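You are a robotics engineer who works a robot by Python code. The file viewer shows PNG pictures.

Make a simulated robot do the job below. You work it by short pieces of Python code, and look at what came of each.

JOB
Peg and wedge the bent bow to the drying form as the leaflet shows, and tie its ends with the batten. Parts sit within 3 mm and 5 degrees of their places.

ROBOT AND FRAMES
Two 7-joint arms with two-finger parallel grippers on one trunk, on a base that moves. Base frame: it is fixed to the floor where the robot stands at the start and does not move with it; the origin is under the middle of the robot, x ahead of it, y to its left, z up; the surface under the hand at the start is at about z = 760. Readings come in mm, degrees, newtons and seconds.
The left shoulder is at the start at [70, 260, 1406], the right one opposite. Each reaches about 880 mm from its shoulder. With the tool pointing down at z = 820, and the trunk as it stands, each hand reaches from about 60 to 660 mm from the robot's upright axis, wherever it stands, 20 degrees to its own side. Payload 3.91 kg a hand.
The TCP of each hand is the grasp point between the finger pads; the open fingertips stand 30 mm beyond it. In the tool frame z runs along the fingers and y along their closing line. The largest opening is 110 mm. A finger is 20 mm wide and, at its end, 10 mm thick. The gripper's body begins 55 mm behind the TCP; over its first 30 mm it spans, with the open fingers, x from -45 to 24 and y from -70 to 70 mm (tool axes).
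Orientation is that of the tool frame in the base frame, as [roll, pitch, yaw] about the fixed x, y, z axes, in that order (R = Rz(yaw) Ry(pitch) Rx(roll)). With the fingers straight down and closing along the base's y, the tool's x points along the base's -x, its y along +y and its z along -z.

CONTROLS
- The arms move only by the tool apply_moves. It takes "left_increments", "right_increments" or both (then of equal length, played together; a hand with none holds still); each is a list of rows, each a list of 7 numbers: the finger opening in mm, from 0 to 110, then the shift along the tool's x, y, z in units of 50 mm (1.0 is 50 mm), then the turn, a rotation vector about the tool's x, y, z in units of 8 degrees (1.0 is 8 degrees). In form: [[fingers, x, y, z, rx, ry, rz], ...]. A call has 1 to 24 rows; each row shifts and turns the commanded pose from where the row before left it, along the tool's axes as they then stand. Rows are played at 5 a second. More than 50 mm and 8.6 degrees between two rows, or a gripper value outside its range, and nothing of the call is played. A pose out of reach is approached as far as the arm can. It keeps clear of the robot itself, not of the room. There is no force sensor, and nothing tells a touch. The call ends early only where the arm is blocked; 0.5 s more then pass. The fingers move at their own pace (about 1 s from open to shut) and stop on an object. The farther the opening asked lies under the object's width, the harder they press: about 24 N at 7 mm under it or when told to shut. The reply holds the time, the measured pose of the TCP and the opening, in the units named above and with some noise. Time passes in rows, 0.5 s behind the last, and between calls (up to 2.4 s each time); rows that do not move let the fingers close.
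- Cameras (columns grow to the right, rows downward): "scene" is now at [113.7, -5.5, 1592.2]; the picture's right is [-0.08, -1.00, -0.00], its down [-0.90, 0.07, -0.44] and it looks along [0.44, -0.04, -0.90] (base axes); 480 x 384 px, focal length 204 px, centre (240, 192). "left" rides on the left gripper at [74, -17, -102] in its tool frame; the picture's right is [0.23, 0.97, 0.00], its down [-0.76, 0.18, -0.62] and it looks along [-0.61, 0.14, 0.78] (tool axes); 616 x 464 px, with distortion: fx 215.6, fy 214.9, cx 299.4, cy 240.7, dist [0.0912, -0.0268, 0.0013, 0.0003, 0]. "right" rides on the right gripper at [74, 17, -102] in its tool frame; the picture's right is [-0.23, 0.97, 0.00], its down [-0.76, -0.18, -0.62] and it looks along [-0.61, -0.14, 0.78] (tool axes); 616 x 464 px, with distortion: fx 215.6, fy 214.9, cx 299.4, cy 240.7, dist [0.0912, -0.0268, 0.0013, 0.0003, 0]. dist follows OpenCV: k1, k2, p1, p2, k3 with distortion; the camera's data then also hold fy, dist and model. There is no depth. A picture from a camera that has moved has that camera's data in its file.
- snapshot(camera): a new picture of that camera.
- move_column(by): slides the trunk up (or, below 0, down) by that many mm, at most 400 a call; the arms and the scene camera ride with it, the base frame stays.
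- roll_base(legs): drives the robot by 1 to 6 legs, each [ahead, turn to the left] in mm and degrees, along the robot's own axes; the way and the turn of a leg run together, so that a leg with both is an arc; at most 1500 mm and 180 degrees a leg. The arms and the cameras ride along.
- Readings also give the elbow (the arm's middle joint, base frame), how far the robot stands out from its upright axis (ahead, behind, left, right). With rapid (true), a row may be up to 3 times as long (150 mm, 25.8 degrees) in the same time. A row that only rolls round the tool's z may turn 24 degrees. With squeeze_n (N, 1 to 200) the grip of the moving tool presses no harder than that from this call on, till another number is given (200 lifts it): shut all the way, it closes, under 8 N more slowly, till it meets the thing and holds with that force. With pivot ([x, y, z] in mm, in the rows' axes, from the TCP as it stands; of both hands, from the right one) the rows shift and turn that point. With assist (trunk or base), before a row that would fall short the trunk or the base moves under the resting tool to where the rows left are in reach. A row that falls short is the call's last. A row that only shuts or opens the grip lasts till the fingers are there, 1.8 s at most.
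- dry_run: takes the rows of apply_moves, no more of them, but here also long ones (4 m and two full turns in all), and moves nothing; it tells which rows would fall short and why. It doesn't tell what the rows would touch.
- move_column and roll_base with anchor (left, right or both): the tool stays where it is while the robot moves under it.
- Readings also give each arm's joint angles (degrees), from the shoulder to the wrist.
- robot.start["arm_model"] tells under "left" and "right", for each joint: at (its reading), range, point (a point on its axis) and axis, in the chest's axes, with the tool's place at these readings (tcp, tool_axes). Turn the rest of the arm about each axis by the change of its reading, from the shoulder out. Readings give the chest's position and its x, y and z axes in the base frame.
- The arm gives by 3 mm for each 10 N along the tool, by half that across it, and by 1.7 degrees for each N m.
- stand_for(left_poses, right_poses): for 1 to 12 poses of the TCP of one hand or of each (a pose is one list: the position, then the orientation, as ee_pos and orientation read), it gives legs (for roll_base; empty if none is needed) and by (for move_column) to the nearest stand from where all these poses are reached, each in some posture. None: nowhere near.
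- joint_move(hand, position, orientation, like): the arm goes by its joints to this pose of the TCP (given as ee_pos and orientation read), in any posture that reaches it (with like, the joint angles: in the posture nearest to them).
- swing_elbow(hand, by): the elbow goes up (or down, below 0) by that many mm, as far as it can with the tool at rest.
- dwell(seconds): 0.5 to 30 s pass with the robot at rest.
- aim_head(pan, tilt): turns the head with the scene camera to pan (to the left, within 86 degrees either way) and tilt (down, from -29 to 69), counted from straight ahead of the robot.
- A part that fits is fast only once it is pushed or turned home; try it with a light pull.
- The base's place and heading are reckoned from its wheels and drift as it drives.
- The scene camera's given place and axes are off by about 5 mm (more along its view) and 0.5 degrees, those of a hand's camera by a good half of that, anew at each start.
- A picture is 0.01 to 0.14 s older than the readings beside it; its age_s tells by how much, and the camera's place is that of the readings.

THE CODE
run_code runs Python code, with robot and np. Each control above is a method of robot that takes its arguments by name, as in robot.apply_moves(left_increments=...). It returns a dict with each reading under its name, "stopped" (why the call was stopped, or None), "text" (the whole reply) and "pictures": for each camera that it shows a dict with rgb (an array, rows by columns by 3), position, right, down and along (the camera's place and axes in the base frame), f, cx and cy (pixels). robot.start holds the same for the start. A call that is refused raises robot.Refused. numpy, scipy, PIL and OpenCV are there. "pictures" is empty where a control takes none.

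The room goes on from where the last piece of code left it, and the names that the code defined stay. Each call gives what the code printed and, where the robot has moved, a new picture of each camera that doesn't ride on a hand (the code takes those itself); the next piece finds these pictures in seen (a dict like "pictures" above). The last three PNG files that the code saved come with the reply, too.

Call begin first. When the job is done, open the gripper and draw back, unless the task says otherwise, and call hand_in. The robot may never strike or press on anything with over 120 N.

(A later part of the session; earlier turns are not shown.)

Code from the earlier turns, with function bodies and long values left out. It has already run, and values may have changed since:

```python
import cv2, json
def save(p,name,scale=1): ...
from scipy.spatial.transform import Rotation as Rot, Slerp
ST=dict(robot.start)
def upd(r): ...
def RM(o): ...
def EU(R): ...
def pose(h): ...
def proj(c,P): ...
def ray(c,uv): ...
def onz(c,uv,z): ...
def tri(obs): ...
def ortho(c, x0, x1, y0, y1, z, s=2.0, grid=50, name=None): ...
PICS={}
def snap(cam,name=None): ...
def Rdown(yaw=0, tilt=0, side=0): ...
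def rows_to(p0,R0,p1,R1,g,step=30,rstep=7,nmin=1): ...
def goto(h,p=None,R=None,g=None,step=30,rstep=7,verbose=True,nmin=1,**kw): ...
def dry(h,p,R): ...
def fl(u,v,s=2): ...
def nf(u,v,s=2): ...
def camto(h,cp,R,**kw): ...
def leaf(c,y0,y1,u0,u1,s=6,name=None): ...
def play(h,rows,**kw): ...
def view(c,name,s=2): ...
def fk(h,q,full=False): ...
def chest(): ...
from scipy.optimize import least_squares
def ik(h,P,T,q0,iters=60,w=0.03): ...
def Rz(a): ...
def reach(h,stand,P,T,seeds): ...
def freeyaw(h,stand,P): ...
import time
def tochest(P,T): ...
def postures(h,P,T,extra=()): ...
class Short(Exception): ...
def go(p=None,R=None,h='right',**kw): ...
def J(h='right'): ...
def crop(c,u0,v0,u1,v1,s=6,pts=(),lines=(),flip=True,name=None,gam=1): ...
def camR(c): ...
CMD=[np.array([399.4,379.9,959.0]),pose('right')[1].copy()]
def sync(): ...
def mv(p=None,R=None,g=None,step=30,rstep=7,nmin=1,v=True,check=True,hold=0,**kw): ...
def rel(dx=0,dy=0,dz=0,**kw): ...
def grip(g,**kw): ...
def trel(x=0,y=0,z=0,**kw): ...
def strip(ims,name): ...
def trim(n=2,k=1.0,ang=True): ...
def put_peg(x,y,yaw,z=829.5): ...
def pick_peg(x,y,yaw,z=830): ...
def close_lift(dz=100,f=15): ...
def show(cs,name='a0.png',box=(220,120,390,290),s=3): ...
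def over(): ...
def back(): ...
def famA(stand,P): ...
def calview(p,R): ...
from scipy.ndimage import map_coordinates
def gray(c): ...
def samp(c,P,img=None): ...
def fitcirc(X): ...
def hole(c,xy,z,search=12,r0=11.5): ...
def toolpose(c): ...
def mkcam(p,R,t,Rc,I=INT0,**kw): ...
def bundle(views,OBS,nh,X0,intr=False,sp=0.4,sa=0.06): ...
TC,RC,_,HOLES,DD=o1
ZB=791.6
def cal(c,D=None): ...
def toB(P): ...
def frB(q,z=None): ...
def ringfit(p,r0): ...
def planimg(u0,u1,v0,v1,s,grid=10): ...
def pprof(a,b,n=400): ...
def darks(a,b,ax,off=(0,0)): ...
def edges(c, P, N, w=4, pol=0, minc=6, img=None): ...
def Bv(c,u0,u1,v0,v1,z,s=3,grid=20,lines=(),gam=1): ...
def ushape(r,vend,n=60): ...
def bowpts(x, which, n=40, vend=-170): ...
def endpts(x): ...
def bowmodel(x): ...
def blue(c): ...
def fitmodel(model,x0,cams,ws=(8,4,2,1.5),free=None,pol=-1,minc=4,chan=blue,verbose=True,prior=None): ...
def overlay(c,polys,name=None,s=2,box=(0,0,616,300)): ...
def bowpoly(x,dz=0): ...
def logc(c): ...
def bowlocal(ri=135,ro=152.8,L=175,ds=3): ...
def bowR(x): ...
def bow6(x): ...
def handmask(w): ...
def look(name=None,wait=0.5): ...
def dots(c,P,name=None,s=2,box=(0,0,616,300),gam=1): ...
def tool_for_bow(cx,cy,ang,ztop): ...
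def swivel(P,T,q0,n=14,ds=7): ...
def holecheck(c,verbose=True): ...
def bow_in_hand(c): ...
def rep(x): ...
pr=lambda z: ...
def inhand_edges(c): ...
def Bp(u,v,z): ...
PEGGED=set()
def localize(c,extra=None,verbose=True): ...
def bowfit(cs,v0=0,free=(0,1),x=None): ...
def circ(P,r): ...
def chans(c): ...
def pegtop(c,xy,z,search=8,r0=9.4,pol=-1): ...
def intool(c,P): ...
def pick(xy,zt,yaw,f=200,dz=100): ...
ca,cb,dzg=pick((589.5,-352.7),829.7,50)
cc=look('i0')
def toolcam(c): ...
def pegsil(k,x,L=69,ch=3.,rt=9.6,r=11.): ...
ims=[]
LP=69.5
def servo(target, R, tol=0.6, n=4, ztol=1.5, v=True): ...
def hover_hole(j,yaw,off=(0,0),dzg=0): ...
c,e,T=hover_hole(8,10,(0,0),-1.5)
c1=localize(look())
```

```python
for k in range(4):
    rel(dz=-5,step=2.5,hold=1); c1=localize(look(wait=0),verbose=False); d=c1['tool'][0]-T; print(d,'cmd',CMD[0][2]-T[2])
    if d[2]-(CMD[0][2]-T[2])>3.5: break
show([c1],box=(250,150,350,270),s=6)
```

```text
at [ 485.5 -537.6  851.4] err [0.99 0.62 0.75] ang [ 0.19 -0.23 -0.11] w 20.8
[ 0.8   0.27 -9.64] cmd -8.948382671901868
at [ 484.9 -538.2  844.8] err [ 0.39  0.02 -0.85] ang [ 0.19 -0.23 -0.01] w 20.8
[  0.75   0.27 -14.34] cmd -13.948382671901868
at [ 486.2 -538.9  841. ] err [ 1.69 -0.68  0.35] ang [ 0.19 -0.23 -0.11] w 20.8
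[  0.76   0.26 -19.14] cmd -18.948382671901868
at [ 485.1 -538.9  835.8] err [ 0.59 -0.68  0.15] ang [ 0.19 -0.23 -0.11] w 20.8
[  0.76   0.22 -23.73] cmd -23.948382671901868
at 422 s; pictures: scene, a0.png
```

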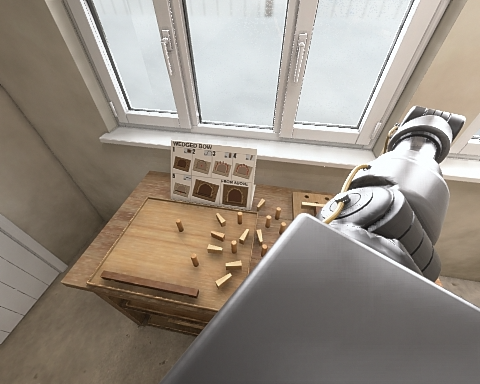

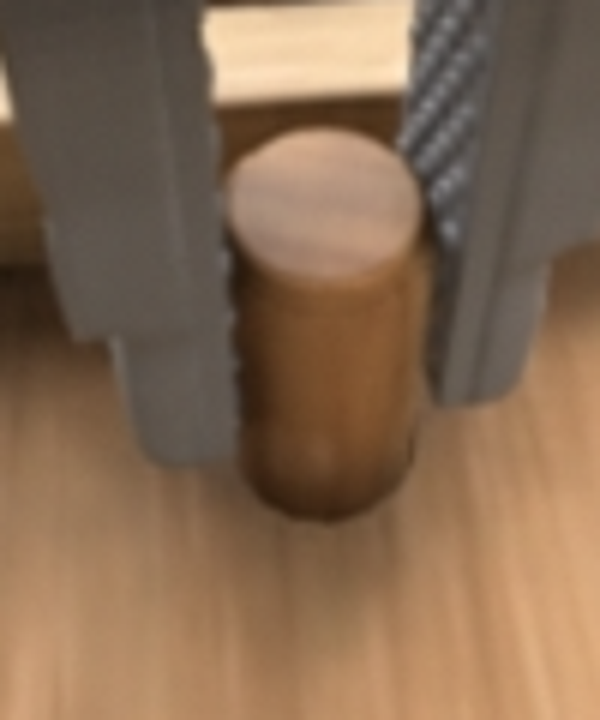

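```python
for k in range(3):
    rel(dz=-2.5,step=2.5,hold=1,v=False); c1=localize(look(wait=0),verbose=False); d=c1['tool'][0]-T; print(d,'cmd',CMD[0][2]-T[2],pegtop(toolcam(c1),(0,0),1.2,4,9.5,pol=0))
    if d[2]-(CMD[0][2]-T[2])>3: break
rel(dz=d[2]-(CMD[0][2]-T[2])-0.5,v=False)
grip(25); grip(34); ca=localize(look())
rel(dz=45,step=12,v=False); rel(dz=30,v=False,hold=1); cb=localize(look())
PEGGED.add(8)
obs=[]
for c in(ca,cb):
    o=pegtop(c,HOLES[8],836,4,9.5); print(o[0]-HOLES[8][:2],o[1:]); obs.append((c,proj(c,np.r_[o[0],836])[0]))
print(tri(obs),HOLES[8])
show([ca,cb],box=(250,150,350,270),s=5)
```

```text
[  0.73   0.19 -26.27] cmd -26.448382671901868 (array([ 0.5 , -0.05]), np.float64(9.528153684701865), 48, 0.112534264343644)
[  0.56   0.22 -26.35] cmd -28.948382671901868 (array([ 0.5 , -0.06]), np.float64(9.523465260633076), 48, 0.12377383863533176)
[  0.42   0.2  -26.39] cmd -31.448382671901868 (array([ 0.51, -0.05]), np.float64(9.515224521763434), 48, 0.12171089110654165)
grip 24.8
grip 33.9
 holes [5, 6, 7, 13, 14] shift [-0.   -0.49  0.63 -0.05 -0.03  0.04] res px 0.06
 holes [5, 6, 7, 12, 13, 14] shift [ 0.34 -0.31 -0.04 -0.04 -0.04  0.09] res px 0.07
[0.32 0.48] (np.float64(9.4713172030648), 48, 0.07948078963141292)
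[0.36 0.39] (np.float64(9.838656692763726), 45, 0.1106836272906575)
(array([ 484.87, -538.91,  835.84]), [0.07347103683914037, 0.050198018096760784]) [ 484.43 -539.33  791.5 ]
at 429 s; pictures: scene, a0.png
```

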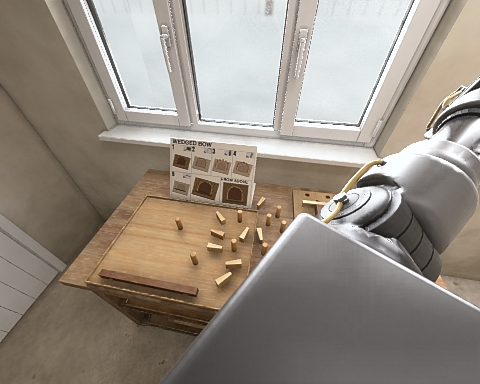

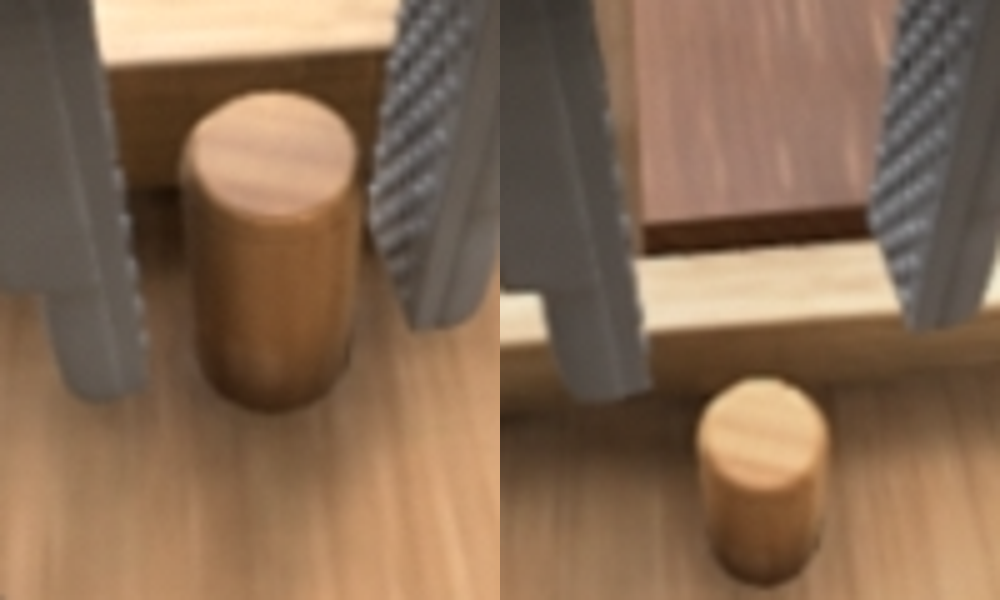

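```python
LP=70.2; ZPT=835.8
def insert(j,yaw,cin,dzg):
    o=pegtop(toolcam(cin),(0,0),-dzg,4,9.5,pol=0); print(' in hand',o[0],'r %.2f res %.2f'%(o[1],o[3]),'dzg %.1f'%dzg)
    off=(o[0][0],0); assert abs(off[0])<3
    c,e,T=hover_hole(j,yaw,off,dzg); J()
    assert np.hypot(*e[:2])<1.1,'not aligned'
    b=CMD[0][2]-c['tool'][0][2]   # command minus true height, unloaded
    def depth():
        c1=localize(look(wait=0),verbose=False); d=c1['tool'][0]-T; lag=c1['tool'][0][2]-(CMD[0][2]-b); print('  depth',d,'lag %.1f'%lag); return d,lag,c1
    rel(dz=-(c['tool'][0][2]-T[2])-6,step=2,hold=1,v=False); d,lag,c1=depth()
    if lag>3.2:
        rel(dz=12,v=False); show([c,c1],box=(250,150,350,270),s=6); raise Short('peg rests on the rim')
    rel(dz=-9,step=3,hold=1,v=False); d,lag,c1=depth()
    if lag>4: show([c,c1],box=(250,150,350,270),s=6); raise Short('peg binds')
    rel(dz=-14.5,step=3,hold=1,v=False); d,lag,c1=depth()
    rel(dz=max(lag-0.7,0),v=False)
    grip(25); grip(34); ca=localize(look(wait=0),verbose=False)
    rel(dz=45,step=12,v=False); rel(dz=30,v=False,hold=1); PEGGED.add(j); cb=localize(look(wait=0),verbose=False)
    obs=[]
    for k in(ca,cb):
        o=pegtop(k,HOLES[j],ZPT,4,9.5); obs.append((k,proj(k,np.r_[o[0],ZPT])[0]))
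    P,_=tri(obs); print(' PEG',j,'top off',P-np.r_[HOLES[j][:2],ZPT])
    return c,cb
def via(p,yaw,**kw): mv(p,Rdown(yaw),step=40,v=False,**kw)
via([540,-400,930],35)
ca,cb,dzg=pick((535.6,-297),831.3,50); J()
via([540,-480,935],25)
a,b=insert(7,10,cb,dzg); show([ca,a,b],box=(250,150,350,270),s=4)
```

```text
hover: peg [ 536.08 -297.29] r 9.7 n 48 res 0.10
 at grip: in tool [ 0.14  0.25 -0.51] r 9.5 n 48 res 0.12
grip 26.9
grip 21.0
joints [49.4, 77.6, -73.7, 129.5, -76.3, -21.2, 149.3] elbow [628.2, -503.1, 1254.7] chest z 1320.9
 in hand [-0.14  0.17] r 9.51 res 0.15 dzg -0.5
  servo e [-1.68  1.28  0.58] ang [ 0.07  0.26 -0.19] holes 5
  servo e [ 0.66 -0.27 -0.45] ang [ 0.13 -0.22  0.32] holes 5
  servo e [0.63 0.09 0.62] ang [ 0.12 -0.24  0.32] holes 5
  servo e [-0.03  0.   -0.32] ang [ 0.03  0.21 -0.17] holes 5
joints [34.6, 101.8, -138.5, 117.7, 13.9, -17.4, 127.6] elbow [571.5, -633.9, 1355.7] chest z 1321.0
  depth [ 0.42  0.16 -5.95] lag 0.1
  depth [  0.51  -0.05 -15.26] lag -0.3
  depth [  0.14   0.01 -25.95] lag 3.6
grip 25.0
grip 34.1
 PEG 7 top off [0.47 0.25 0.22]
at 450 s; pictures: scene, a0.png
```

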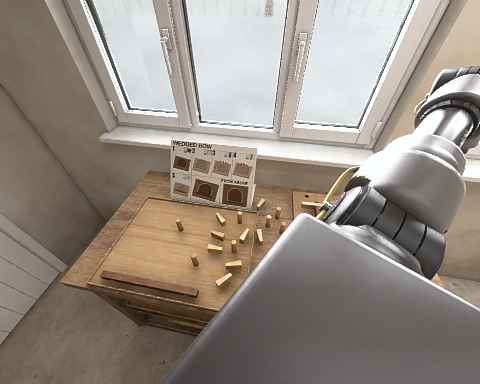

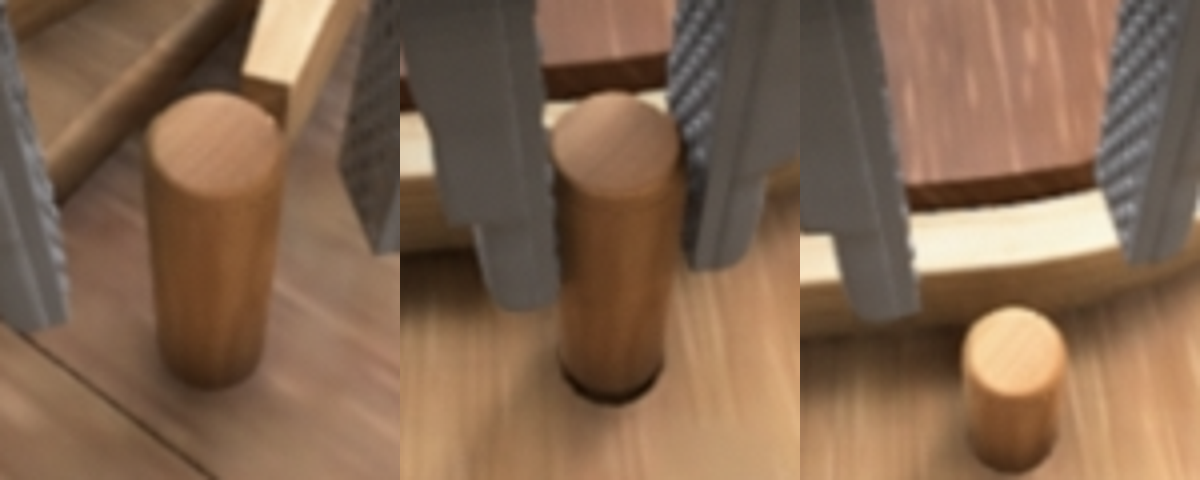

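```python
LAND={8:np.array([484.87,-538.91,835.84]),7:np.r_[HOLES[7][:2]+[.47,.25],836.0]}
def localize(c,verbose=True):
    X=[];U=[];W=[];ids=[]
    def vis(P,m=10):
        uv=proj(c,circ(P,12)[::4])
        if not np.all((uv[:,0]>3)&(uv[:,0]<612)&(uv[:,1]>3)&(uv[:,1]<460)): return False
        return c['mask'][uv[:,1].astype(int),uv[:,0].astype(int)].mean()<0.25
    for j,h in enumerate(HOLES):
        if j in PEGGED:
            if j in LAND and vis(LAND[j]):
                try: o=pegtop(c,LAND[j],LAND[j][2],2.5,9.6)
                except Exception: continue
                if o[3]<0.16 and abs(o[1]-9.6)<0.35 and o[2]>=42: X.append(LAND[j]);U.append(proj(c,np.r_[o[0],LAND[j][2]])[0]);W.append(0.35);ids.append('p%d'%j)
            continue
        if not vis(h): continue
        o=hole(c,h,h[2],search=4)
        if o and o[2]<0.3 and 10.7<o[1]<11.7: X.append(h);U.append(proj(c,np.r_[o[0],h[2]])[0]);W.append(0.12);ids.append(j)
    if not X:
        if verbose: print(' no holes seen')
        c['nh']=0; return c
    p,R=c['tool']; X=np.array(X);U=np.array(U);W=np.array(W)[:,None]
    def mk(d): return p+d[:3],Rot.from_rotvec(np.radians(d[3:])).as_matrix()@R
    s=least_squares(lambda d:np.r_[((proj(mkcam(*mk(d),TC,RC),X)-U)/W).ravel(),d[:3]/0.7,d[3:]/0.07],np.zeros(6),loss='soft_l1',f_scale=2)
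    p2,R2=mk(s.x); c2=mkcam(p2,R2,TC,RC,rgb=c['rgb'],tool=(p2,R2),tcp=c['tcp'],mask=c['mask'],nh=len(X))
    if verbose: print(' marks',ids,'shift',s.x,'res %.2f'%(np.std(s.fun[:2*len(X)])))
    return c2
import inspect
_ins=insert
def insert2(j,yaw,cin,dzg):
    a,b=_ins(j,yaw,cin,dzg); o=pegtop(b,HOLES[j],ZPT,4,9.6); LAND[j]=np.r_[o[0],ZPT]; return a,b
for k,g in(('w4',(443,-42)),('w1',(443,-42)),('w0',(528,-170)),('w0',(678,-165)),('w2',(583,88))):
    try: print(k,pegtop(PICS[k],g,836.3,12,9.7))
    except Exception as e: print(k,'fail')
```

```text
w4 (array([441.5 , -42.25]), np.float64(9.693573174262259), 41, 0.15552694872512163)
w1 (array([441.47, -41.45]), np.float64(9.976096495685319), 43, 0.1638139734526245)
w0 (array([ 526.19, -174.87]), np.float64(10.020286110076174), 46, 0.1253767739671563)
w0 (array([ 674.88, -169.31]), np.float64(9.680926691564437), 48, 0.1270450716107021)
w2 (array([583.87,  80.2 ]), np.float64(9.504580766353374), 48, 0.10716833756488242)
at 450 s; pictures: none, as the robot has not moved
```

```python
via([560,-400,935],45); via([560,-200,930],70)
ca,cb,dzg=pick((441.5,-42),836.3,80); J()
via([560,-200,935],70); via([560,-480,935],50)
a,b=insert2(6,35,cb,dzg); show([ca,a,b],box=(250,150,350,270),s=4)
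```

```text
hover: peg [445.04 -52.15] r 9.9 n 19 res 0.19
 at grip: in tool [ 3.22 -3.47  0.  ] r 9.8 n 19 res 0.28
 at grip: in tool [ 3.89 -3.36 -0.72] r 9.8 n 21 res 0.19
 at grip: in tool [4.82 0.6  0.15] r 9.6 n 22 res 0.25
grip 26.8
grip 0.1
joints [85.8, 36.6, -109.1, 110.8, -70.8, -10.9, 143.7] elbow [599.9, -224.1, 1283.2] chest z 1317.9
 in hand [-2.45  4.84] r 9.42 res 0.18 dzg 0.5
  servo e [-0.38  0.4   0.43] ang [ 0.02 -0.11 -0.16] holes 8
  servo e [-0.14  0.28  0.06] ang [ 0.01 -0.14 -0.18] holes 7
joints [87.8, 138.5, -136.0, 100.8, -42.9, -6.2, 74.8] elbow [369.8, -772.6, 1306.1] chest z 1318.6
  depth [ 0.91 -0.89 -6.31] lag -0.3
  depth [  0.33  -0.69 -15.24] lag -0.2
  depth [  0.54  -0.99 -30.07] lag -0.6
grip 24.9
grip 34.1
 PEG 6 top off [ 16.52   1.26 -32.3 ]
at 478 s; pictures: scene, a0.png
```

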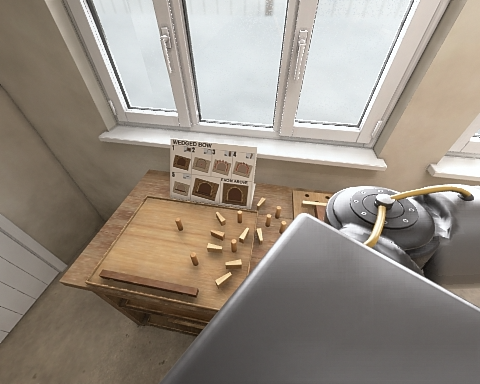

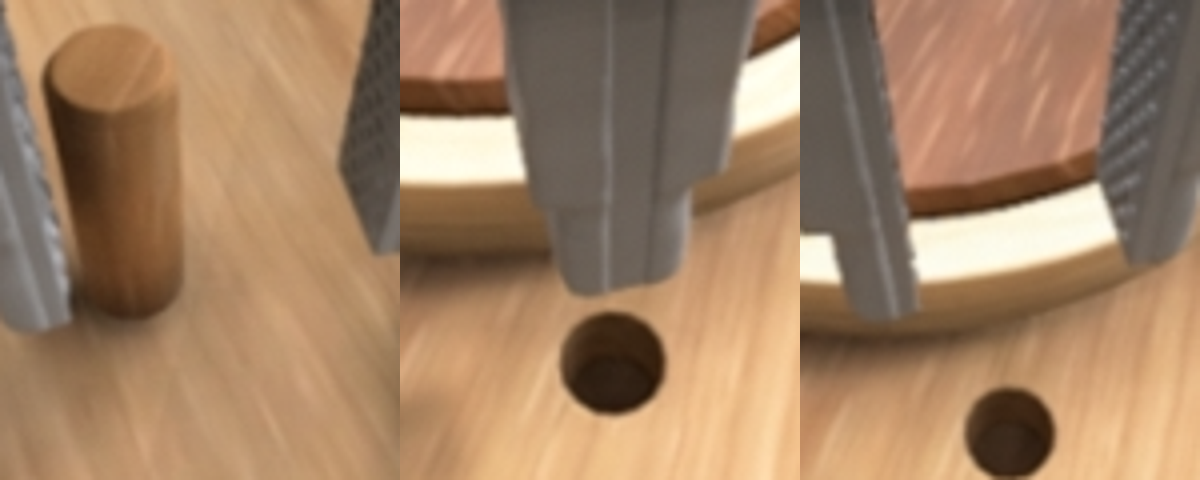

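```python
PEGGED.discard(6); LAND.pop(6,None)
def rgbl(c):
    if 'rgbl' not in c:
        L=np.log(cv2.GaussianBlur(c['rgb'].astype(np.float32),(0,0),0.6)+10)*100
        c['rgbl']=[L@np.array([.3,.4,.3],np.float32),1.5*(L[...,0]-L[...,2])]
    return c['rgbl']
def cgrad(c,A,B):
    # colour step between image points A and B
    d=0
    for ch in rgbl(c):
        d=d+(map_coordinates(ch,[A[...,1],A[...,0]],order=1,mode='nearest')-map_coordinates(ch,[B[...,1],B[...,0]],order=1,mode='nearest'))**2
    return np.sqrt(d)
def resample(poly,n):
    s=np.r_[0,np.cumsum(np.linalg.norm(np.diff(poly,axis=0),axis=1))]; t=np.linspace(0,s[-1],n,endpoint=False)
    f=lambda t:np.c_[np.interp(t%s[-1],s,poly[:,0]),np.interp(t%s[-1],s,poly[:,1])]
    T=f(t+.3)-f(t-.3); T/=np.linalg.norm(T,axis=1,keepdims=True); return f(t),np.c_[-T[:,1],T[:,0]]
def pegscore(c,x,L):
    s1,s2=pegsil(c,x,L,rt=9.5); P1,N1=resample(s1,70); P2,N2=resample(s2,40); P=np.vstack([P1,P2]);N=np.vstack([N1,N2])
    return np.mean(np.sqrt(cgrad(c,P+N*.9,P-N*.9)))
def pegfind(c,xy,z,search=8,L=70):
    xy=np.array(xy[:2],float)
    for st,s in((1.,search),(.33,1)):
        g=np.arange(-s,s+.01,st); cs=xy+np.stack(np.meshgrid(g,g),-1).reshape(-1,2)
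        sc=np.array([pegscore(c,np.r_[q,z],L) for q in cs]); xy=cs[sc.argmax()]
        if st==1: q=(sc.max(),np.median(sc))
    # refine on the top face
    th=np.linspace(0,2*np.pi,48,endpoint=False); U=np.c_[np.cos(th),np.sin(th)]; ts=np.arange(-1.2,1.21,.1); x0=xy.copy(); px=np.linalg.norm(np.r_[xy,z]-c['position'])/215
    def pr(r): 
        Q=x0+r[None,:,None]*U[:,None,:]; return proj(c,np.concatenate([Q,np.full(Q.shape[:2]+(1,),z)],-1).reshape(-1,3)).reshape(48,-1,2)
    Gd=cgrad(c,pr(9.5+ts+.6*px),pr(9.5+ts-.6*px)); i=Gd.argmax(1); ok=(i>0)&(i<len(ts)-1)&(Gd.max(1)>2)
    E=(x0+(9.5+ts[i])[:,None]*U)[ok]
    s=least_squares(lambda x:np.r_[np.linalg.norm(E-x[:2],axis=1)-x[2],(x[2]-9.5)*1.0,(x[:2]-x0)*1.],np.r_[x0,9.5],loss='cauchy',f_scale=.25)
    return s.x[:2],s.x[2],int(ok.sum()),float(np.median(abs(s.fun))),q[0]/q[1],x0
t=time.time(); o=pegfind(ca,ca['tool'][0],836.3,16); print(o,intool(ca,np.r_[o[0],836.3]),time.time()-t)
o2=pegfind(toolcam(PICS['i0']),(0,0),2.6,3); print(o2)
crop(ca,250,150,370,290,5,lines=list(pegsil(ca,np.r_[o[0],836.3],70)),name='a0.png')
```

```text
(array([438.21, -43.31]), np.float64(9.313764964956247), 29, 0.3403208365856871, np.float32(2.1768224), array([437.92, -43.3 ])) [-14.73  14.44   0.19] 1.5627202987670898
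(array([-0.91, -0.05]), np.float64(9.470002755024598), 41, 0.1893803544175423, np.float32(1.4210776), array([-1.01, -0.67]))
at 478 s; pictures: a0.png
```

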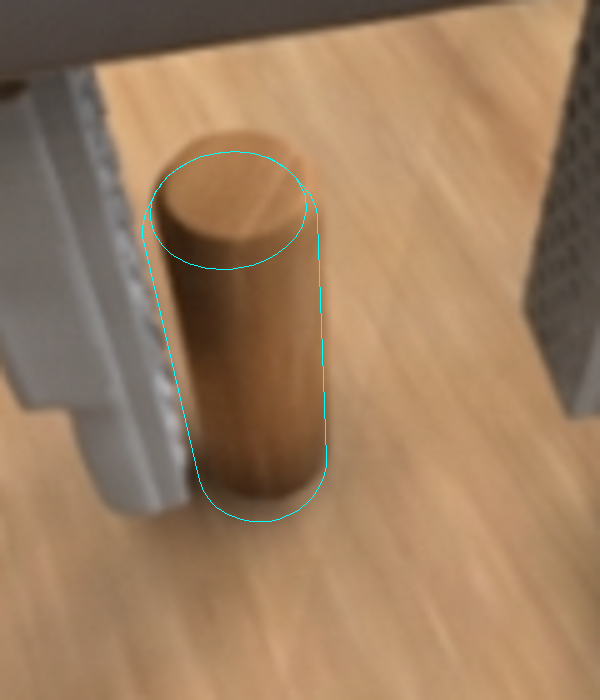

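```python
def pick(xy,zt,yaw,f=200,dz=100,close=True):
    R=Rdown(yaw); xy=np.array(xy[:2],float)
    mv(np.r_[xy,zt+85],R,g=50,step=40,v=False)
    mv(np.r_[xy,zt+45],R,step=20,v=False,hold=1); trim(1,0.7)
    c=look('hov',wait=0); o=pegfind(c,xy,zt,8); d=np.r_[o[0],zt]-c['tool'][0]; print(' hover: peg',o[0],'r %.1f n %d res %.2f q %.2f'%o[1:5])
    crop(c,250,130,370,290,4,lines=list(pegsil(c,np.r_[o[0],zt],70)),name='hov.png')
    assert o[3]<0.3 and o[2]>=34 and o[4]>1.5 and np.linalg.norm(o[0]-xy)<7,'hover detection'
    mv(np.r_[CMD[0][:2]+d[:2],zt],R,step=12,v=False,hold=1)
    for k in range(3):
        c=look('atg',wait=0); o=pegfind(c,c['tool'][0],zt,4); t=intool(c,np.r_[o[0],zt]); print(' at grip: in tool',t,'r %.1f n %d res %.2f q %.2f'%o[1:5])
        crop(c,250,130,370,290,4,lines=list(pegsil(c,np.r_[o[0],zt],70)),name='hov.png')
        assert o[3]<0.3 and o[2]>=34 and np.hypot(t[0],t[1])<4,'grip detection'
        if np.hypot(t[0],t[1])<1.3 and abs(t[2])<1.5: break
        trel(*t,v=False,hold=1)
    if not close: return c
    return shut(c,zt,f,dz)
def shut(c,zt,f=200,dz=100):
    grip(27); grip(0,squeeze_n=f); c1=look(wait=0)
    assert 19<ST['right_gripper_width']<23,'no peg in the hand'
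    zgrip=(c['tool'][0][2]+c1['tool'][0][2])/2
    rel(dz=dz,step=25,v=False); assert 19<ST['right_gripper_width']<23
    return c,c1,zgrip-zt
via([560,-400,935],45); via([560,-200,930],70)
c=pick((441.5,-42),836.3,80,close=False)
```

```text
hover: peg [441.6  -40.41] r 9.7 n 39 res 0.26 q 2.16
 at grip: in tool [ 0.18  1.34 -0.73] r 9.6 n 43 res 0.23 q 1.93
 at grip: in tool [ 1.05 -0.16 -0.46] r 9.5 n 44 res 0.24 q 2.02
at 487 s; pictures: scene, hov.png
```

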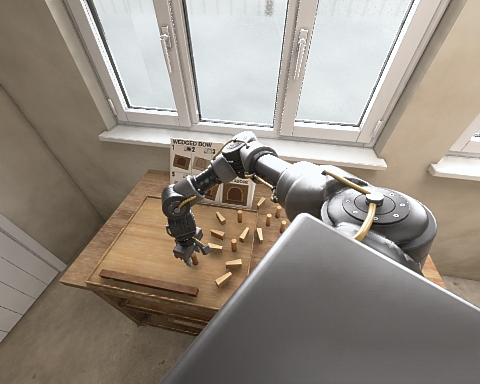

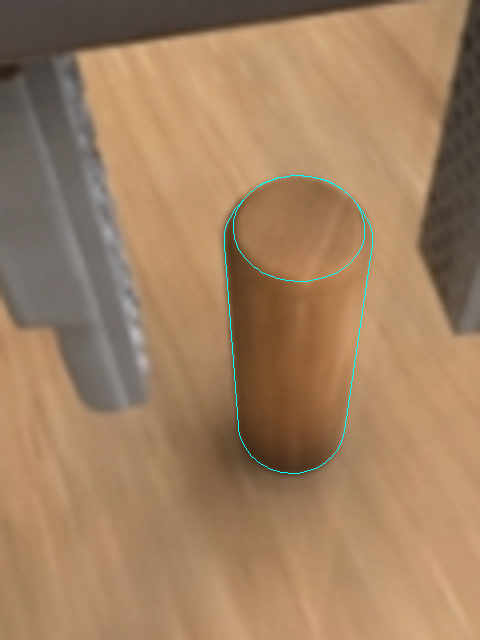

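```python
def insert2(j,yaw,cin,dzg):
    assert 19<ST['right_gripper_width']<23
    o=pegfind(toolcam(cin),(0,0),-dzg,3); print(' in hand',o[0],'r %.2f n %d res %.2f'%o[1:4],'dzg %.1f'%dzg)
    off=(o[0][0],0); assert abs(off[0])<2.5 and abs(o[0][1])<1
    c,e,T=hover_hole(j,yaw,off,dzg); J()
    assert np.hypot(*e[:2])<1.1,'not aligned'
    b=CMD[0][2]-c['tool'][0][2]
    def depth():
        c1=localize(look(wait=0),verbose=False); d=c1['tool'][0]-T; lag=c1['tool'][0][2]-(CMD[0][2]-b); print('  depth',d,'lag %.1f'%lag); return d,lag,c1
    rel(dz=-(c['tool'][0][2]-T[2])-6,step=2,hold=1,v=False); d,lag,c1=depth()
    if lag>3.2:
        rel(dz=12,v=False); show([c,c1],box=(250,150,350,270),s=6); raise Short('peg rests on the rim')
    rel(dz=-9,step=3,hold=1,v=False); d,lag,c1=depth()
    if lag>4: show([c,c1],box=(250,150,350,270),s=6); raise Short('peg binds')
    rel(dz=-14.5,step=3,hold=1,v=False); d,lag,c1=depth()
    rel(dz=max(lag-0.7,0),v=False)
    grip(25); grip(34); ca=localize(look(wait=0),verbose=False)
    rel(dz=45,step=12,v=False); rel(dz=30,v=False,hold=1); PEGGED.add(j); cb=localize(look(wait=0),verbose=False)
    obs=[]
    for k in(ca,cb):
        o=pegfind(k,HOLES[j],ZPT,3,L=44); obs.append((k,proj(k,np.r_[o[0],ZPT])[0]))
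    P,_=tri(obs); print(' PEG',j,'top off',P-np.r_[HOLES[j][:2],ZPT])
    assert np.linalg.norm(P-np.r_[HOLES[j][:2],ZPT])<2.5
    LAND[j]=np.r_[o[0],ZPT]
    return c,cb
ca,cb,dzg=shut(c,836.6)
via([560,-200,935],70); via([560,-480,935],50)
a,b=insert2(6,35,cb,dzg); show([ca,a,b],box=(250,150,350,270),s=4)
```

```text
grip 27.2
grip 21.2
 in hand [-0.39  0.43] r 9.18 n 43 res 0.23 dzg -1.0
  servo e [-0.48  0.33  0.02] ang [0.03 0.15 0.24] holes 7
  servo e [-0.26  0.87 -0.47] ang [0.04 0.22 0.25] holes 6
  servo e [-0.6  -0.23 -0.2 ] ang [ 0.08 -0.18 -0.2 ] holes 6
  servo e [0.63 0.27 0.32] ang [0.01 0.16 0.2 ] holes 6
  servo e [0.41 0.12 0.3 ] ang [-0.01  0.22  0.27] holes 6
joints [86.0, 137.8, -137.1, 101.5, -40.2, -5.9, 76.0] elbow [371.1, -770.3, 1311.2] chest z 1313.9
  depth [ 0.38  0.62 -3.79] lag 2.2
  depth [  0.51   0.39 -13.46] lag 1.5
  depth [  0.37   0.34 -26.18] lag 3.3
grip 25.0
grip 34.0
 PEG 6 top off [-0.05  0.27  0.95]
at 509 s; pictures: scene, a0.png
```

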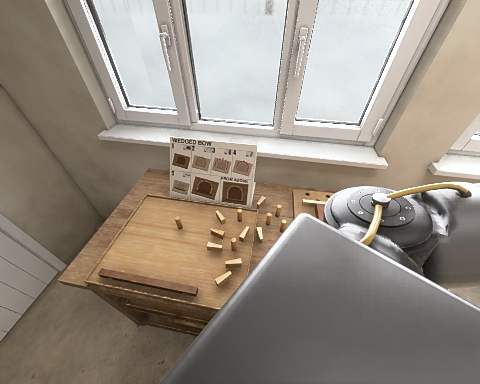

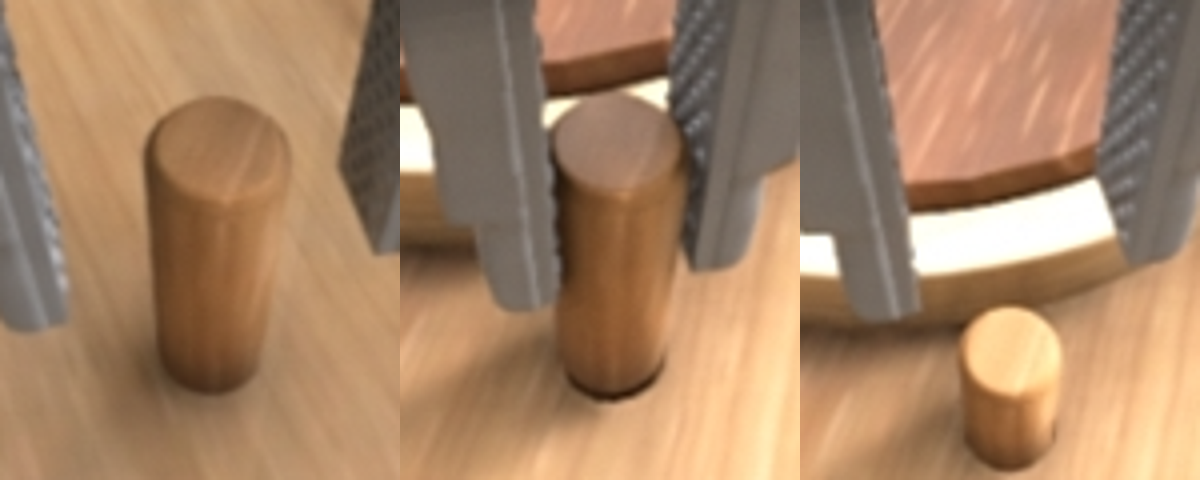

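```python
def insert3(j,yaw,cg,cin,dzg):
    assert 19<ST['right_gripper_width']<23
    o=pegfind(toolcam(cin),(0,0),-dzg,3); o0=pegfind(toolcam(cg),(0,0),-dzg,3); print(' in hand',o[0],'before',o0[0],'dzg %.1f'%dzg)
    off=(0.35*o[0][0]+0.65*o0[0][0],0); assert abs(off[0])<2.5 and abs(o[0][1])<1 and abs(o[0][0]-o0[0][0])<1.5
    c,e,T=hover_hole(j,yaw,off,dzg); J()
    assert np.hypot(*e[:2])<1.1,'not aligned'
    b=CMD[0][2]-c['tool'][0][2]
    def depth():
        c1=localize(look(wait=0),verbose=False); d=c1['tool'][0]-T; lag=c1['tool'][0][2]-(CMD[0][2]-b); print('  depth',d,'lag %.1f'%lag); return d,lag,c1
    rel(dz=-(c['tool'][0][2]-T[2])-6.5,step=2,hold=1,v=False); d,lag,c1=depth()
    if lag>3.5:
        rel(dz=12,v=False); show([c,c1],box=(250,150,350,270),s=6); raise Short('peg rests on the rim')
    rel(dz=-9,step=3,hold=1,v=False); d,lag,c1=depth()
    if lag>4: show([c,c1],box=(250,150,350,270),s=6); raise Short('peg binds')
    rel(dz=-14.5,step=3,hold=1,v=False); d,lag,c1=depth()
    rel(dz=max(lag-0.7,0),v=False)
    grip(25); grip(34); ca=localize(look(wait=0),verbose=False)
    rel(dz=45,step=12,v=False); rel(dz=30,v=False,hold=1); PEGGED.add(j); cb=localize(look(wait=0),verbose=False)
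    obs=[]
    for k in(ca,cb):
        o=pegfind(k,HOLES[j],ZPT,3,L=44); obs.append((k,proj(k,np.r_[o[0],ZPT])[0]))
    P,_=tri(obs); print(' PEG',j,'top off',P-np.r_[HOLES[j][:2],ZPT])
    assert np.linalg.norm(P-np.r_[HOLES[j][:2],ZPT])<2.5
    LAND[j]=np.r_[o[0],ZPT]
    return c,cb
via([560,-400,935],55)
ca,cb,dzg=pick((526.2,-174.5),836.6,70); J()
via([570,-400,935],60); via([590,-650,935],60)
a,b=insert3(5,62,ca,cb,dzg); show([ca,a,b],box=(250,150,350,270),s=4)
```

```text
hover: peg [ 525.57 -176.03] r 9.7 n 44 res 0.16 q 1.86
 at grip: in tool [-0.51  0.36  0.5 ] r 9.7 n 47 res 0.21 q 1.81
grip 26.8
grip 20.9
joints [82.6, 58.9, -105.4, 119.7, -72.6, -13.8, 140.4] elbow [644.5, -365.2, 1276.3] chest z 1313.2
 in hand [ 1.01 -0.16] before [0.01 0.38] dzg -0.0
  servo e [ 0.07 -1.22  0.38] ang [-0.03 -0.12  0.18] holes 7
  servo e [ 1.22  0.44 -0.18] ang [-0.16  0.37 -0.3 ] holes 7
  servo e [0.13 0.79 0.75] ang [-0.17  0.39 -0.34] holes 7
  servo e [ 0.28 -0.16 -0.25] ang [-0.05 -0.09  0.19] holes 6
joints [85.8, 128.0, -141.5, 79.7, -36.0, 11.1, 45.3] elbow [433.1, -750.7, 1309.0] chest z 1319.1
  depth [ 0.37  0.68 -6.3 ] lag 0.2
  depth [  0.29   0.66 -15.81] lag -0.3
  depth [  0.06   0.91 -26.77] lag 3.2
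grip 25.0
grip 33.9
 PEG 5 top off [ 0.17  0.08 -0.11]
at 534 s; pictures: scene, hov.png, a0.png
```

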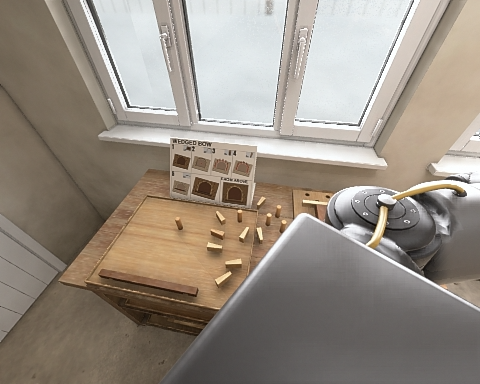

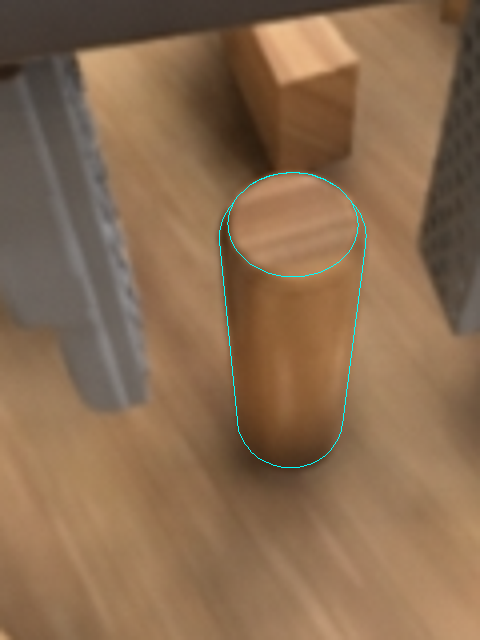

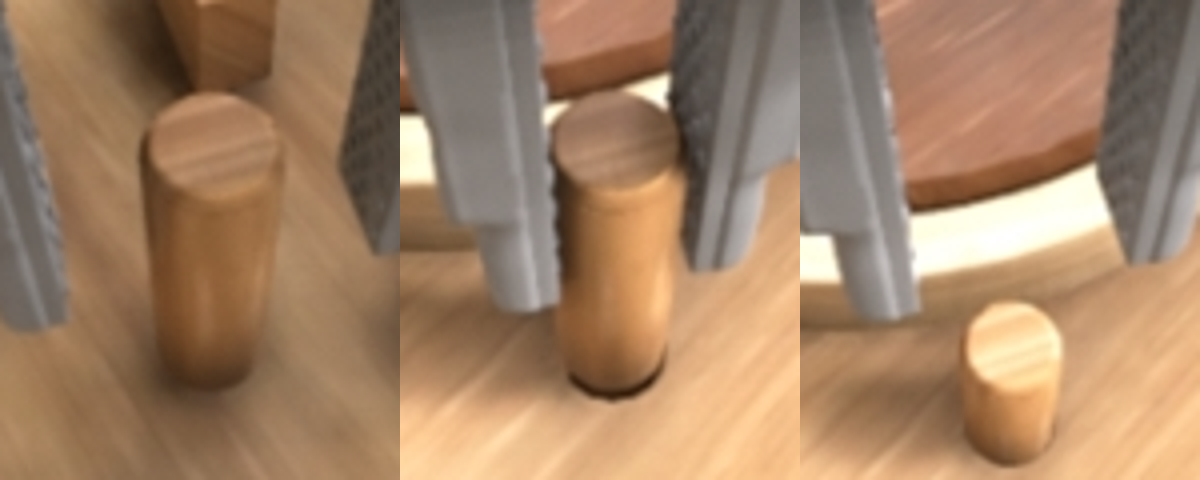

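```python
def trunk(z):
    r=upd(robot.move_column(by=float(z-ST['chest position'][2]),anchor='right')); sync(); J()
    if r['stopped']: print('STOPPED',r['stopped'])
via([620,-620,935],62); via([660,-350,935],62)
trunk(1235); print(ST['left_ee_pos'],ST['left_elbow'])
via([620,-80,935],70)
ca,cb,dzg=pick((583.9,80.5),836.6,70); J()
via([640,-150,935],70); via([680,-500,935],80); via([680,-720,925],85); J()
for z in (900,860,832): print(z,dry('right',np.r_[HOLES[4][:2],z],Rdown(90)))
```

```text
joints [88.9, 92.1, -96.4, 115.0, -83.1, -3.2, 112.0] elbow [607.4, -577.3, 1233.4] chest z 1235.2
[-53.5, 177.1, 951.3] [-273.7, 204.0, 1317.2]
 hover: peg [583.17  80.53] r 9.5 n 43 res 0.19 q 2.18
 at grip: in tool [-0.72  0.13 -0.38] r 9.4 n 44 res 0.24 q 1.79
grip 26.9
grip 20.8
joints [95.6, 22.7, -114.5, 59.2, -73.2, 15.6, 118.5] elbow [545.9, -151.9, 1256.3] chest z 1235.3
joints [65.2, 124.1, -105.6, 84.9, -54.6, 16.7, 30.2] elbow [472.8, -720.6, 1312.1] chest z 1237.9
900 every row is in reach
860 every row is in reach
832 every row is in reach
at 556 s; pictures: scene, hov.png
```

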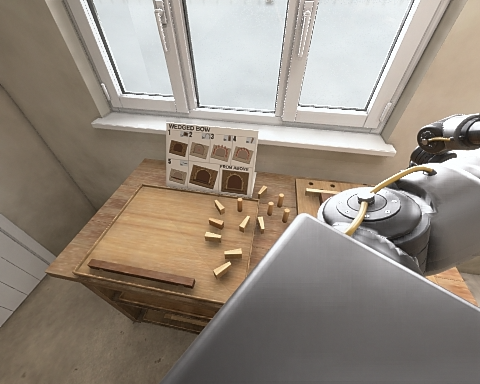

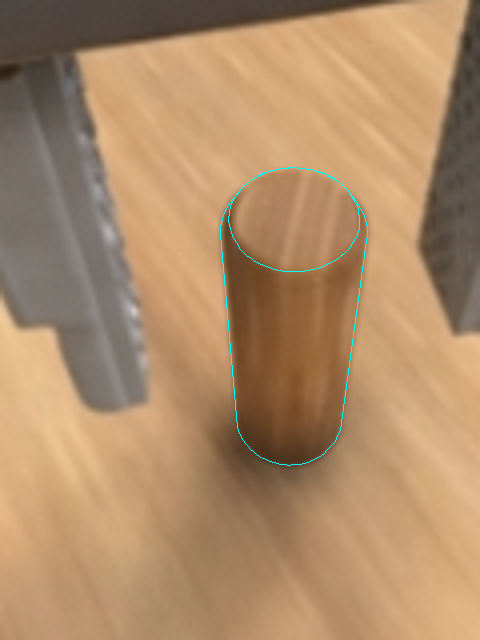

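```python
a,b=insert3(4,90,ca,cb,dzg); show([ca,a,b],box=(250,150,350,270),s=4)
via([690,-600,935],70); via([690,-300,935],55)
ca,cb,dzg=pick((674.9,-169.3),836.6,50); J()
via([700,-350,935],70); via([730,-650,930],100)
trunk(1190)
for z in (900,860,832): print(z,dry('right',np.r_[HOLES[3][:2],z],Rdown(115)))
```

```text
in hand [ 0.81 -0.07] before [0.48 0.23] dzg -0.7
  servo e [-0.42  0.91  0.84] ang [ 0.23 -0.08 -0.21] holes 5
  servo e [-0.39  0.32 -0.11] ang [-0.27 -0.2   0.31] holes 5
  servo e [ 0.03  0.58 -0.18] ang [-0.31 -0.2   0.32] holes 4
  servo e [ 0.02 -0.76  0.1 ] ang [0.08 0.38 0.3 ] holes 4
  servo e [0.29 0.64 0.36] ang [ 0.18 -0.08 -0.22] holes 5
  servo e [ 0.45 -0.05 -0.18] ang [-0.31 -0.26 -0.17] holes 4
joints [75.0, 119.1, -128.9, 64.1, -43.4, 27.5, 14.9] elbow [489.2, -713.9, 1259.9] chest z 1237.9
  depth [ 0.7   0.08 -6.08] lag 0.4
  depth [  0.4   -0.19 -15.55] lag -0.1
  depth [  0.17   0.07 -26.14] lag 3.9
grip 25.2
grip 33.7
 PEG 4 top off [-0.29 -1.27  2.93]
Traceback (most recent call last):
  File "code83", line 2, in <module>
    a,b=insert3(4,90,ca,cb,dzg); show([ca,a,b],box=(250,150,350,270),s=4)
        ~~~~~~~^^^^^^^^^^^^^^^^
  File "code81", line 24, in insert3
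    assert np.linalg.norm(P-np.r_[HOLES[j][:2],ZPT])<2.5
           ^^^^^^^^^^^^^^^^^^^^^^^^^^^^^^^^^^^^^^^^^^^^^
AssertionError
at 569 s; pictures: scene
```

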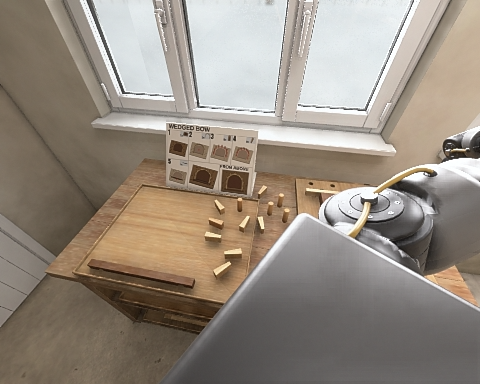

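```python
c1=localize(look('e0'))
via([640,-700,900],150); c2=localize(look('e1'))
via([700,-740,890],240); c3=localize(look('e2'))
def pegcheck(j,cs,name=None):
    obs=[];ims=[]
    for k in cs:
        uv=proj(k,np.r_[HOLES[j][:2],ZPT])[0]
        if not(15<uv[0]<600 and 15<uv[1]<450) or k['mask'][int(uv[1]),int(uv[0])]: continue
        o=pegfind(k,HOLES[j],ZPT,3,L=44); o2=pegtop(k,HOLES[j],ZPT,3,9.6); print('  ',j,o[0]-HOLES[j][:2],'res %.2f'%o[3],o2[0]-HOLES[j][:2],'res %.2f'%o2[3]); obs.append((k,proj(k,np.r_[o2[0],ZPT])[0]))
        u,v=uv.astype(int); ims.append(crop(k,max(u-35,0),max(v-45,0),min(u+35,616),v+25,5,lines=list(pegsil(k,np.r_[HOLES[j][:2],ZPT],44))))
    if len(obs)>1: P,e=tri(obs); print('PEG',j,P-np.r_[HOLES[j][:2],ZPT],e)
    if name: strip(ims,name)
    return P
P=pegcheck(4,[c1,c2,c3],'a0.png'); pegcheck(5,[c1,c2,c3]); pegcheck(6,[c1,c2,c3])
```

```text
marks [2, 3, 'p5', 11, 12] shift [ 0.   -0.41 -0.17 -0.03  0.05 -0.01] res 0.68
 marks [12] shift [ 0.11  0.65 -0.22  0.01 -0.01 -0.01] res 0.07
 marks [3, 11, 13] shift [-0.83  0.09  0.16 -0.02 -0.04  0.06] res 0.38
   4 [ 0.62 -0.34] res 0.21 [ 0.59 -0.31] res 0.10
Traceback (most recent call last):
  File "code84", line 15, in <module>
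    P=pegcheck(4,[c1,c2,c3],'a0.png'); pegcheck(5,[c1,c2,c3]); pegcheck(6,[c1,c2,c3])
  File "code84", line 14, in pegcheck
    return P
           ^
UnboundLocalError: cannot access local variable 'P' where it is not associated with a value
at 576 s; pictures: scene, a0.png
```

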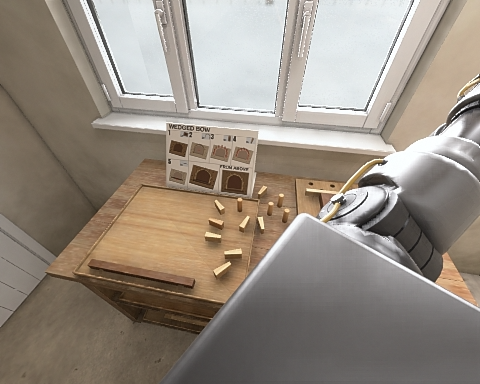

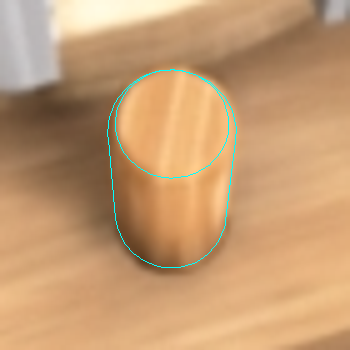

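```python
via([740,-760,900],235); c4=localize(look('e3'))
via([720,-770,880],180); c5=localize(look('e4'))
def pegcheck(j,cs,name=None):
    obs=[];ims=[];P=None
    for k in cs:
        uv=proj(k,np.r_[HOLES[j][:2],ZPT])[0]
        if not(15<uv[0]<600 and 15<uv[1]<450) or k['mask'][int(uv[1]),int(uv[0])]: continue
        o2=pegtop(k,HOLES[j],ZPT,3,9.6); print('  ',j,o2[0]-HOLES[j][:2],'n',o2[2],'res %.2f'%o2[3]); 
        if o2[2]>=38: obs.append((k,proj(k,np.r_[o2[0],ZPT])[0]))
        u,v=uv.astype(int); ims.append(crop(k,max(u-35,0),max(v-45,0),min(u+35,616),v+25,5,lines=list(pegsil(k,np.r_[HOLES[j][:2],ZPT],44))))
    if len(obs)>1: P,e=tri(obs); print('PEG',j,P-np.r_[HOLES[j][:2],ZPT],np.round(e,2))
    if name: strip(ims,name)
    return P
P=pegcheck(4,[c1,c4,c5],'a0.png'); pegcheck(5,[c1,c2,c3,c4,c5]); pegcheck(6,[c1,c2,c3,c4,c5])
```

```text
marks [3, 11, 13] shift [-0.16 -0.25  0.06 -0.02 -0.04  0.01] res 0.42
 marks [3] shift [ 0.39  0.6  -0.01  0.01 -0.01  0.01] res 0.04
   4 [ 0.59 -0.31] n 47 res 0.10
   4 [-0.13 -0.79] n 37 res 0.13
   5 [-0.13 -0.07] n 42 res 0.07
   5 [-0.36 -0.68] n 43 res 0.25
PEG 5 [ 0.2  -0.52  0.83] [0.02 0.02]
   6 [ 0.24 -0.21] n 45 res 0.21
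   6 [ 0.26 -0.94] n 27 res 0.11
   6 [ 0.16 -0.88] n 31 res 0.14
   6 [-0.16 -0.81] n 31 res 0.23
at 580 s; pictures: scene, a0.png
```

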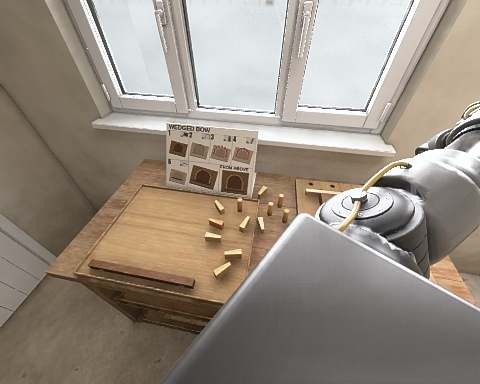

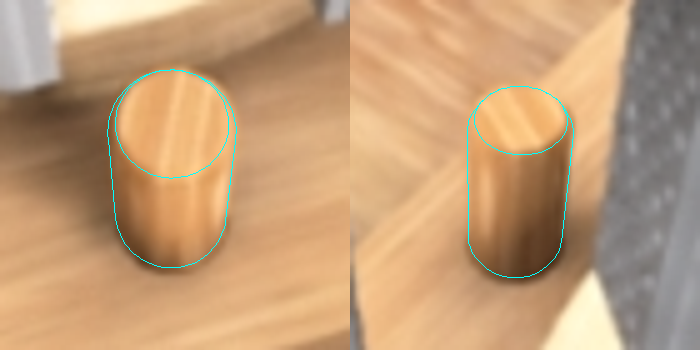

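```python
LAND[4]=np.r_[HOLES[4][:2]+[.3,-.4],ZPT]
via([690,-600,935],110); via([690,-300,935],55)
ca,cb,dzg=pick((674.9,-169.3),836.6,50); J()
via([700,-350,935],70); via([730,-650,930],100)
trunk(1190)
for z in (900,860,832): print(z,dry('right',np.r_[HOLES[3][:2],z],Rdown(115)))
```

```text
hover: peg [ 674.18 -170.58] r 9.6 n 48 res 0.17 q 2.31
 at grip: in tool [ 0.48  0.8  -0.32] r 9.5 n 44 res 0.24 q 1.85
grip 27.0
grip 20.7
joints [97.4, 63.7, -110.6, 95.0, -75.9, 1.8, 131.6] elbow [648.9, -396.7, 1258.0] chest z 1247.0
joints [60.5, 118.7, -87.3, 83.7, -67.5, 16.0, 19.6] elbow [506.0, -692.1, 1270.4] chest z 1191.2
900 every row is in reach
860 every row is in reach
832 every row is in reach
at 598 s; pictures: scene, hov.png
```

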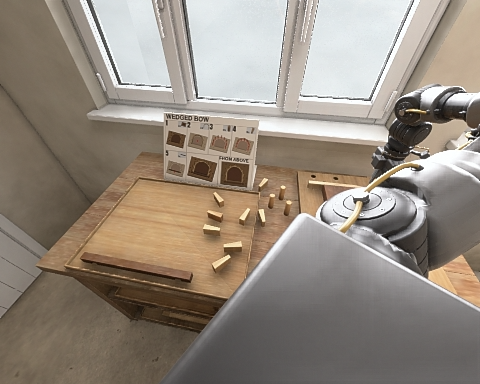

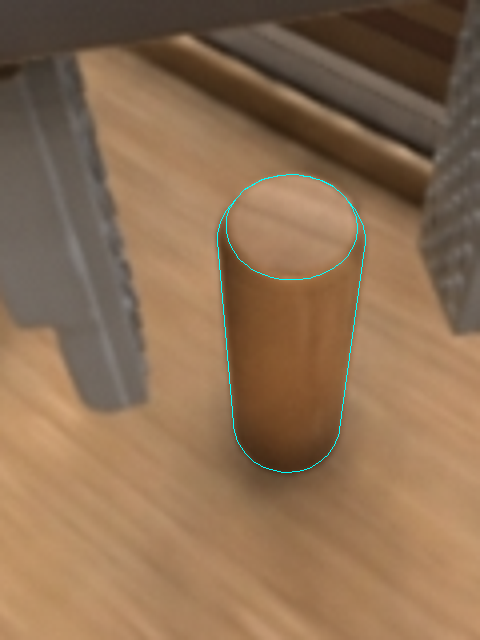

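```python
def insert3(j,yaw,cg,cin,dzg):
    assert 19<ST['right_gripper_width']<23
    o=pegfind(toolcam(cin),(0,0),-dzg,3); o0=pegfind(toolcam(cg),(0,0),-dzg,3); print(' in hand',o[0],'before',o0[0],'dzg %.1f'%dzg)
    off=(0.35*o[0][0]+0.65*o0[0][0],0); assert abs(off[0])<2.5 and abs(o[0][1])<1 and abs(o[0][0]-o0[0][0])<1.5
    c,e,T=hover_hole(j,yaw,off,dzg); J()
    assert np.hypot(*e[:2])<1.1,'not aligned'
    b=CMD[0][2]-c['tool'][0][2]
    def depth():
        c1=localize(look(wait=0),verbose=False); d=c1['tool'][0]-T; lag=c1['tool'][0][2]-(CMD[0][2]-b); print('  depth',d,'lag %.1f'%lag); return d,lag,c1
    rel(dz=-(c['tool'][0][2]-T[2])-6.5,step=2,hold=1,v=False); d,lag,c1=depth()
    if lag>3.5:
        rel(dz=12,v=False); show([c,c1],box=(250,150,350,270),s=6); raise Short('peg rests on the rim')
    rel(dz=-9,step=3,hold=1,v=False); d,lag,c1=depth()
    if lag>4: show([c,c1],box=(250,150,350,270),s=6); raise Short('peg binds')
    rel(dz=-14.5,step=3,hold=1,v=False); d,lag,c1=depth()
    rel(dz=max(lag-0.7,0),v=False)
    grip(25); grip(34)
    rel(dz=45,step=12,v=False); rel(dz=30,v=False,hold=1); PEGGED.add(j); cb=localize(look(wait=0),verbose=False)
    o=pegfind(cb,HOLES[j],ZPT,3,L=44); print(' PEG',j,'top off',o[0]-HOLES[j][:2],'res %.2f'%o[3])
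    assert np.linalg.norm(o[0]-HOLES[j][:2])<1.5 and d[2]<-24.8
    LAND[j]=np.r_[o[0],ZPT]
    return c,cb
a,b=insert3(3,115,ca,cb,dzg); show([ca,a,b],box=(250,150,350,270),s=4)
```

```text
in hand [-0.7 -0.3] before [-0.7   0.89] dzg -0.5
  servo e [ 0.06 -0.98 -1.07] ang [-0.08 -0.05  0.09] holes 5
  servo e [-0.45 -0.68  0.54] ang [-0.09 -0.04  0.08] holes 4
  servo e [ 0.47 -0.39  0.68] ang [-0.13 -0.05  0.07] holes 4
  servo e [-0.14  0.02 -0.19] ang [ 0.28 -0.01 -0.47] holes 4
joints [63.1, 106.4, -119.5, 47.3, -47.6, 40.0, -9.4] elbow [552.3, -655.3, 1213.1] chest z 1191.2
  depth [-0.62  0.89 -6.84] lag -0.3
  depth [ -0.59   0.59 -15.53] lag -0.0
  depth [ -0.76   0.66 -26.53] lag 3.5
grip 24.6
grip 33.7
 PEG 3 top off [-0.38  0.12] res 0.16
at 612 s; pictures: scene, a0.png
```

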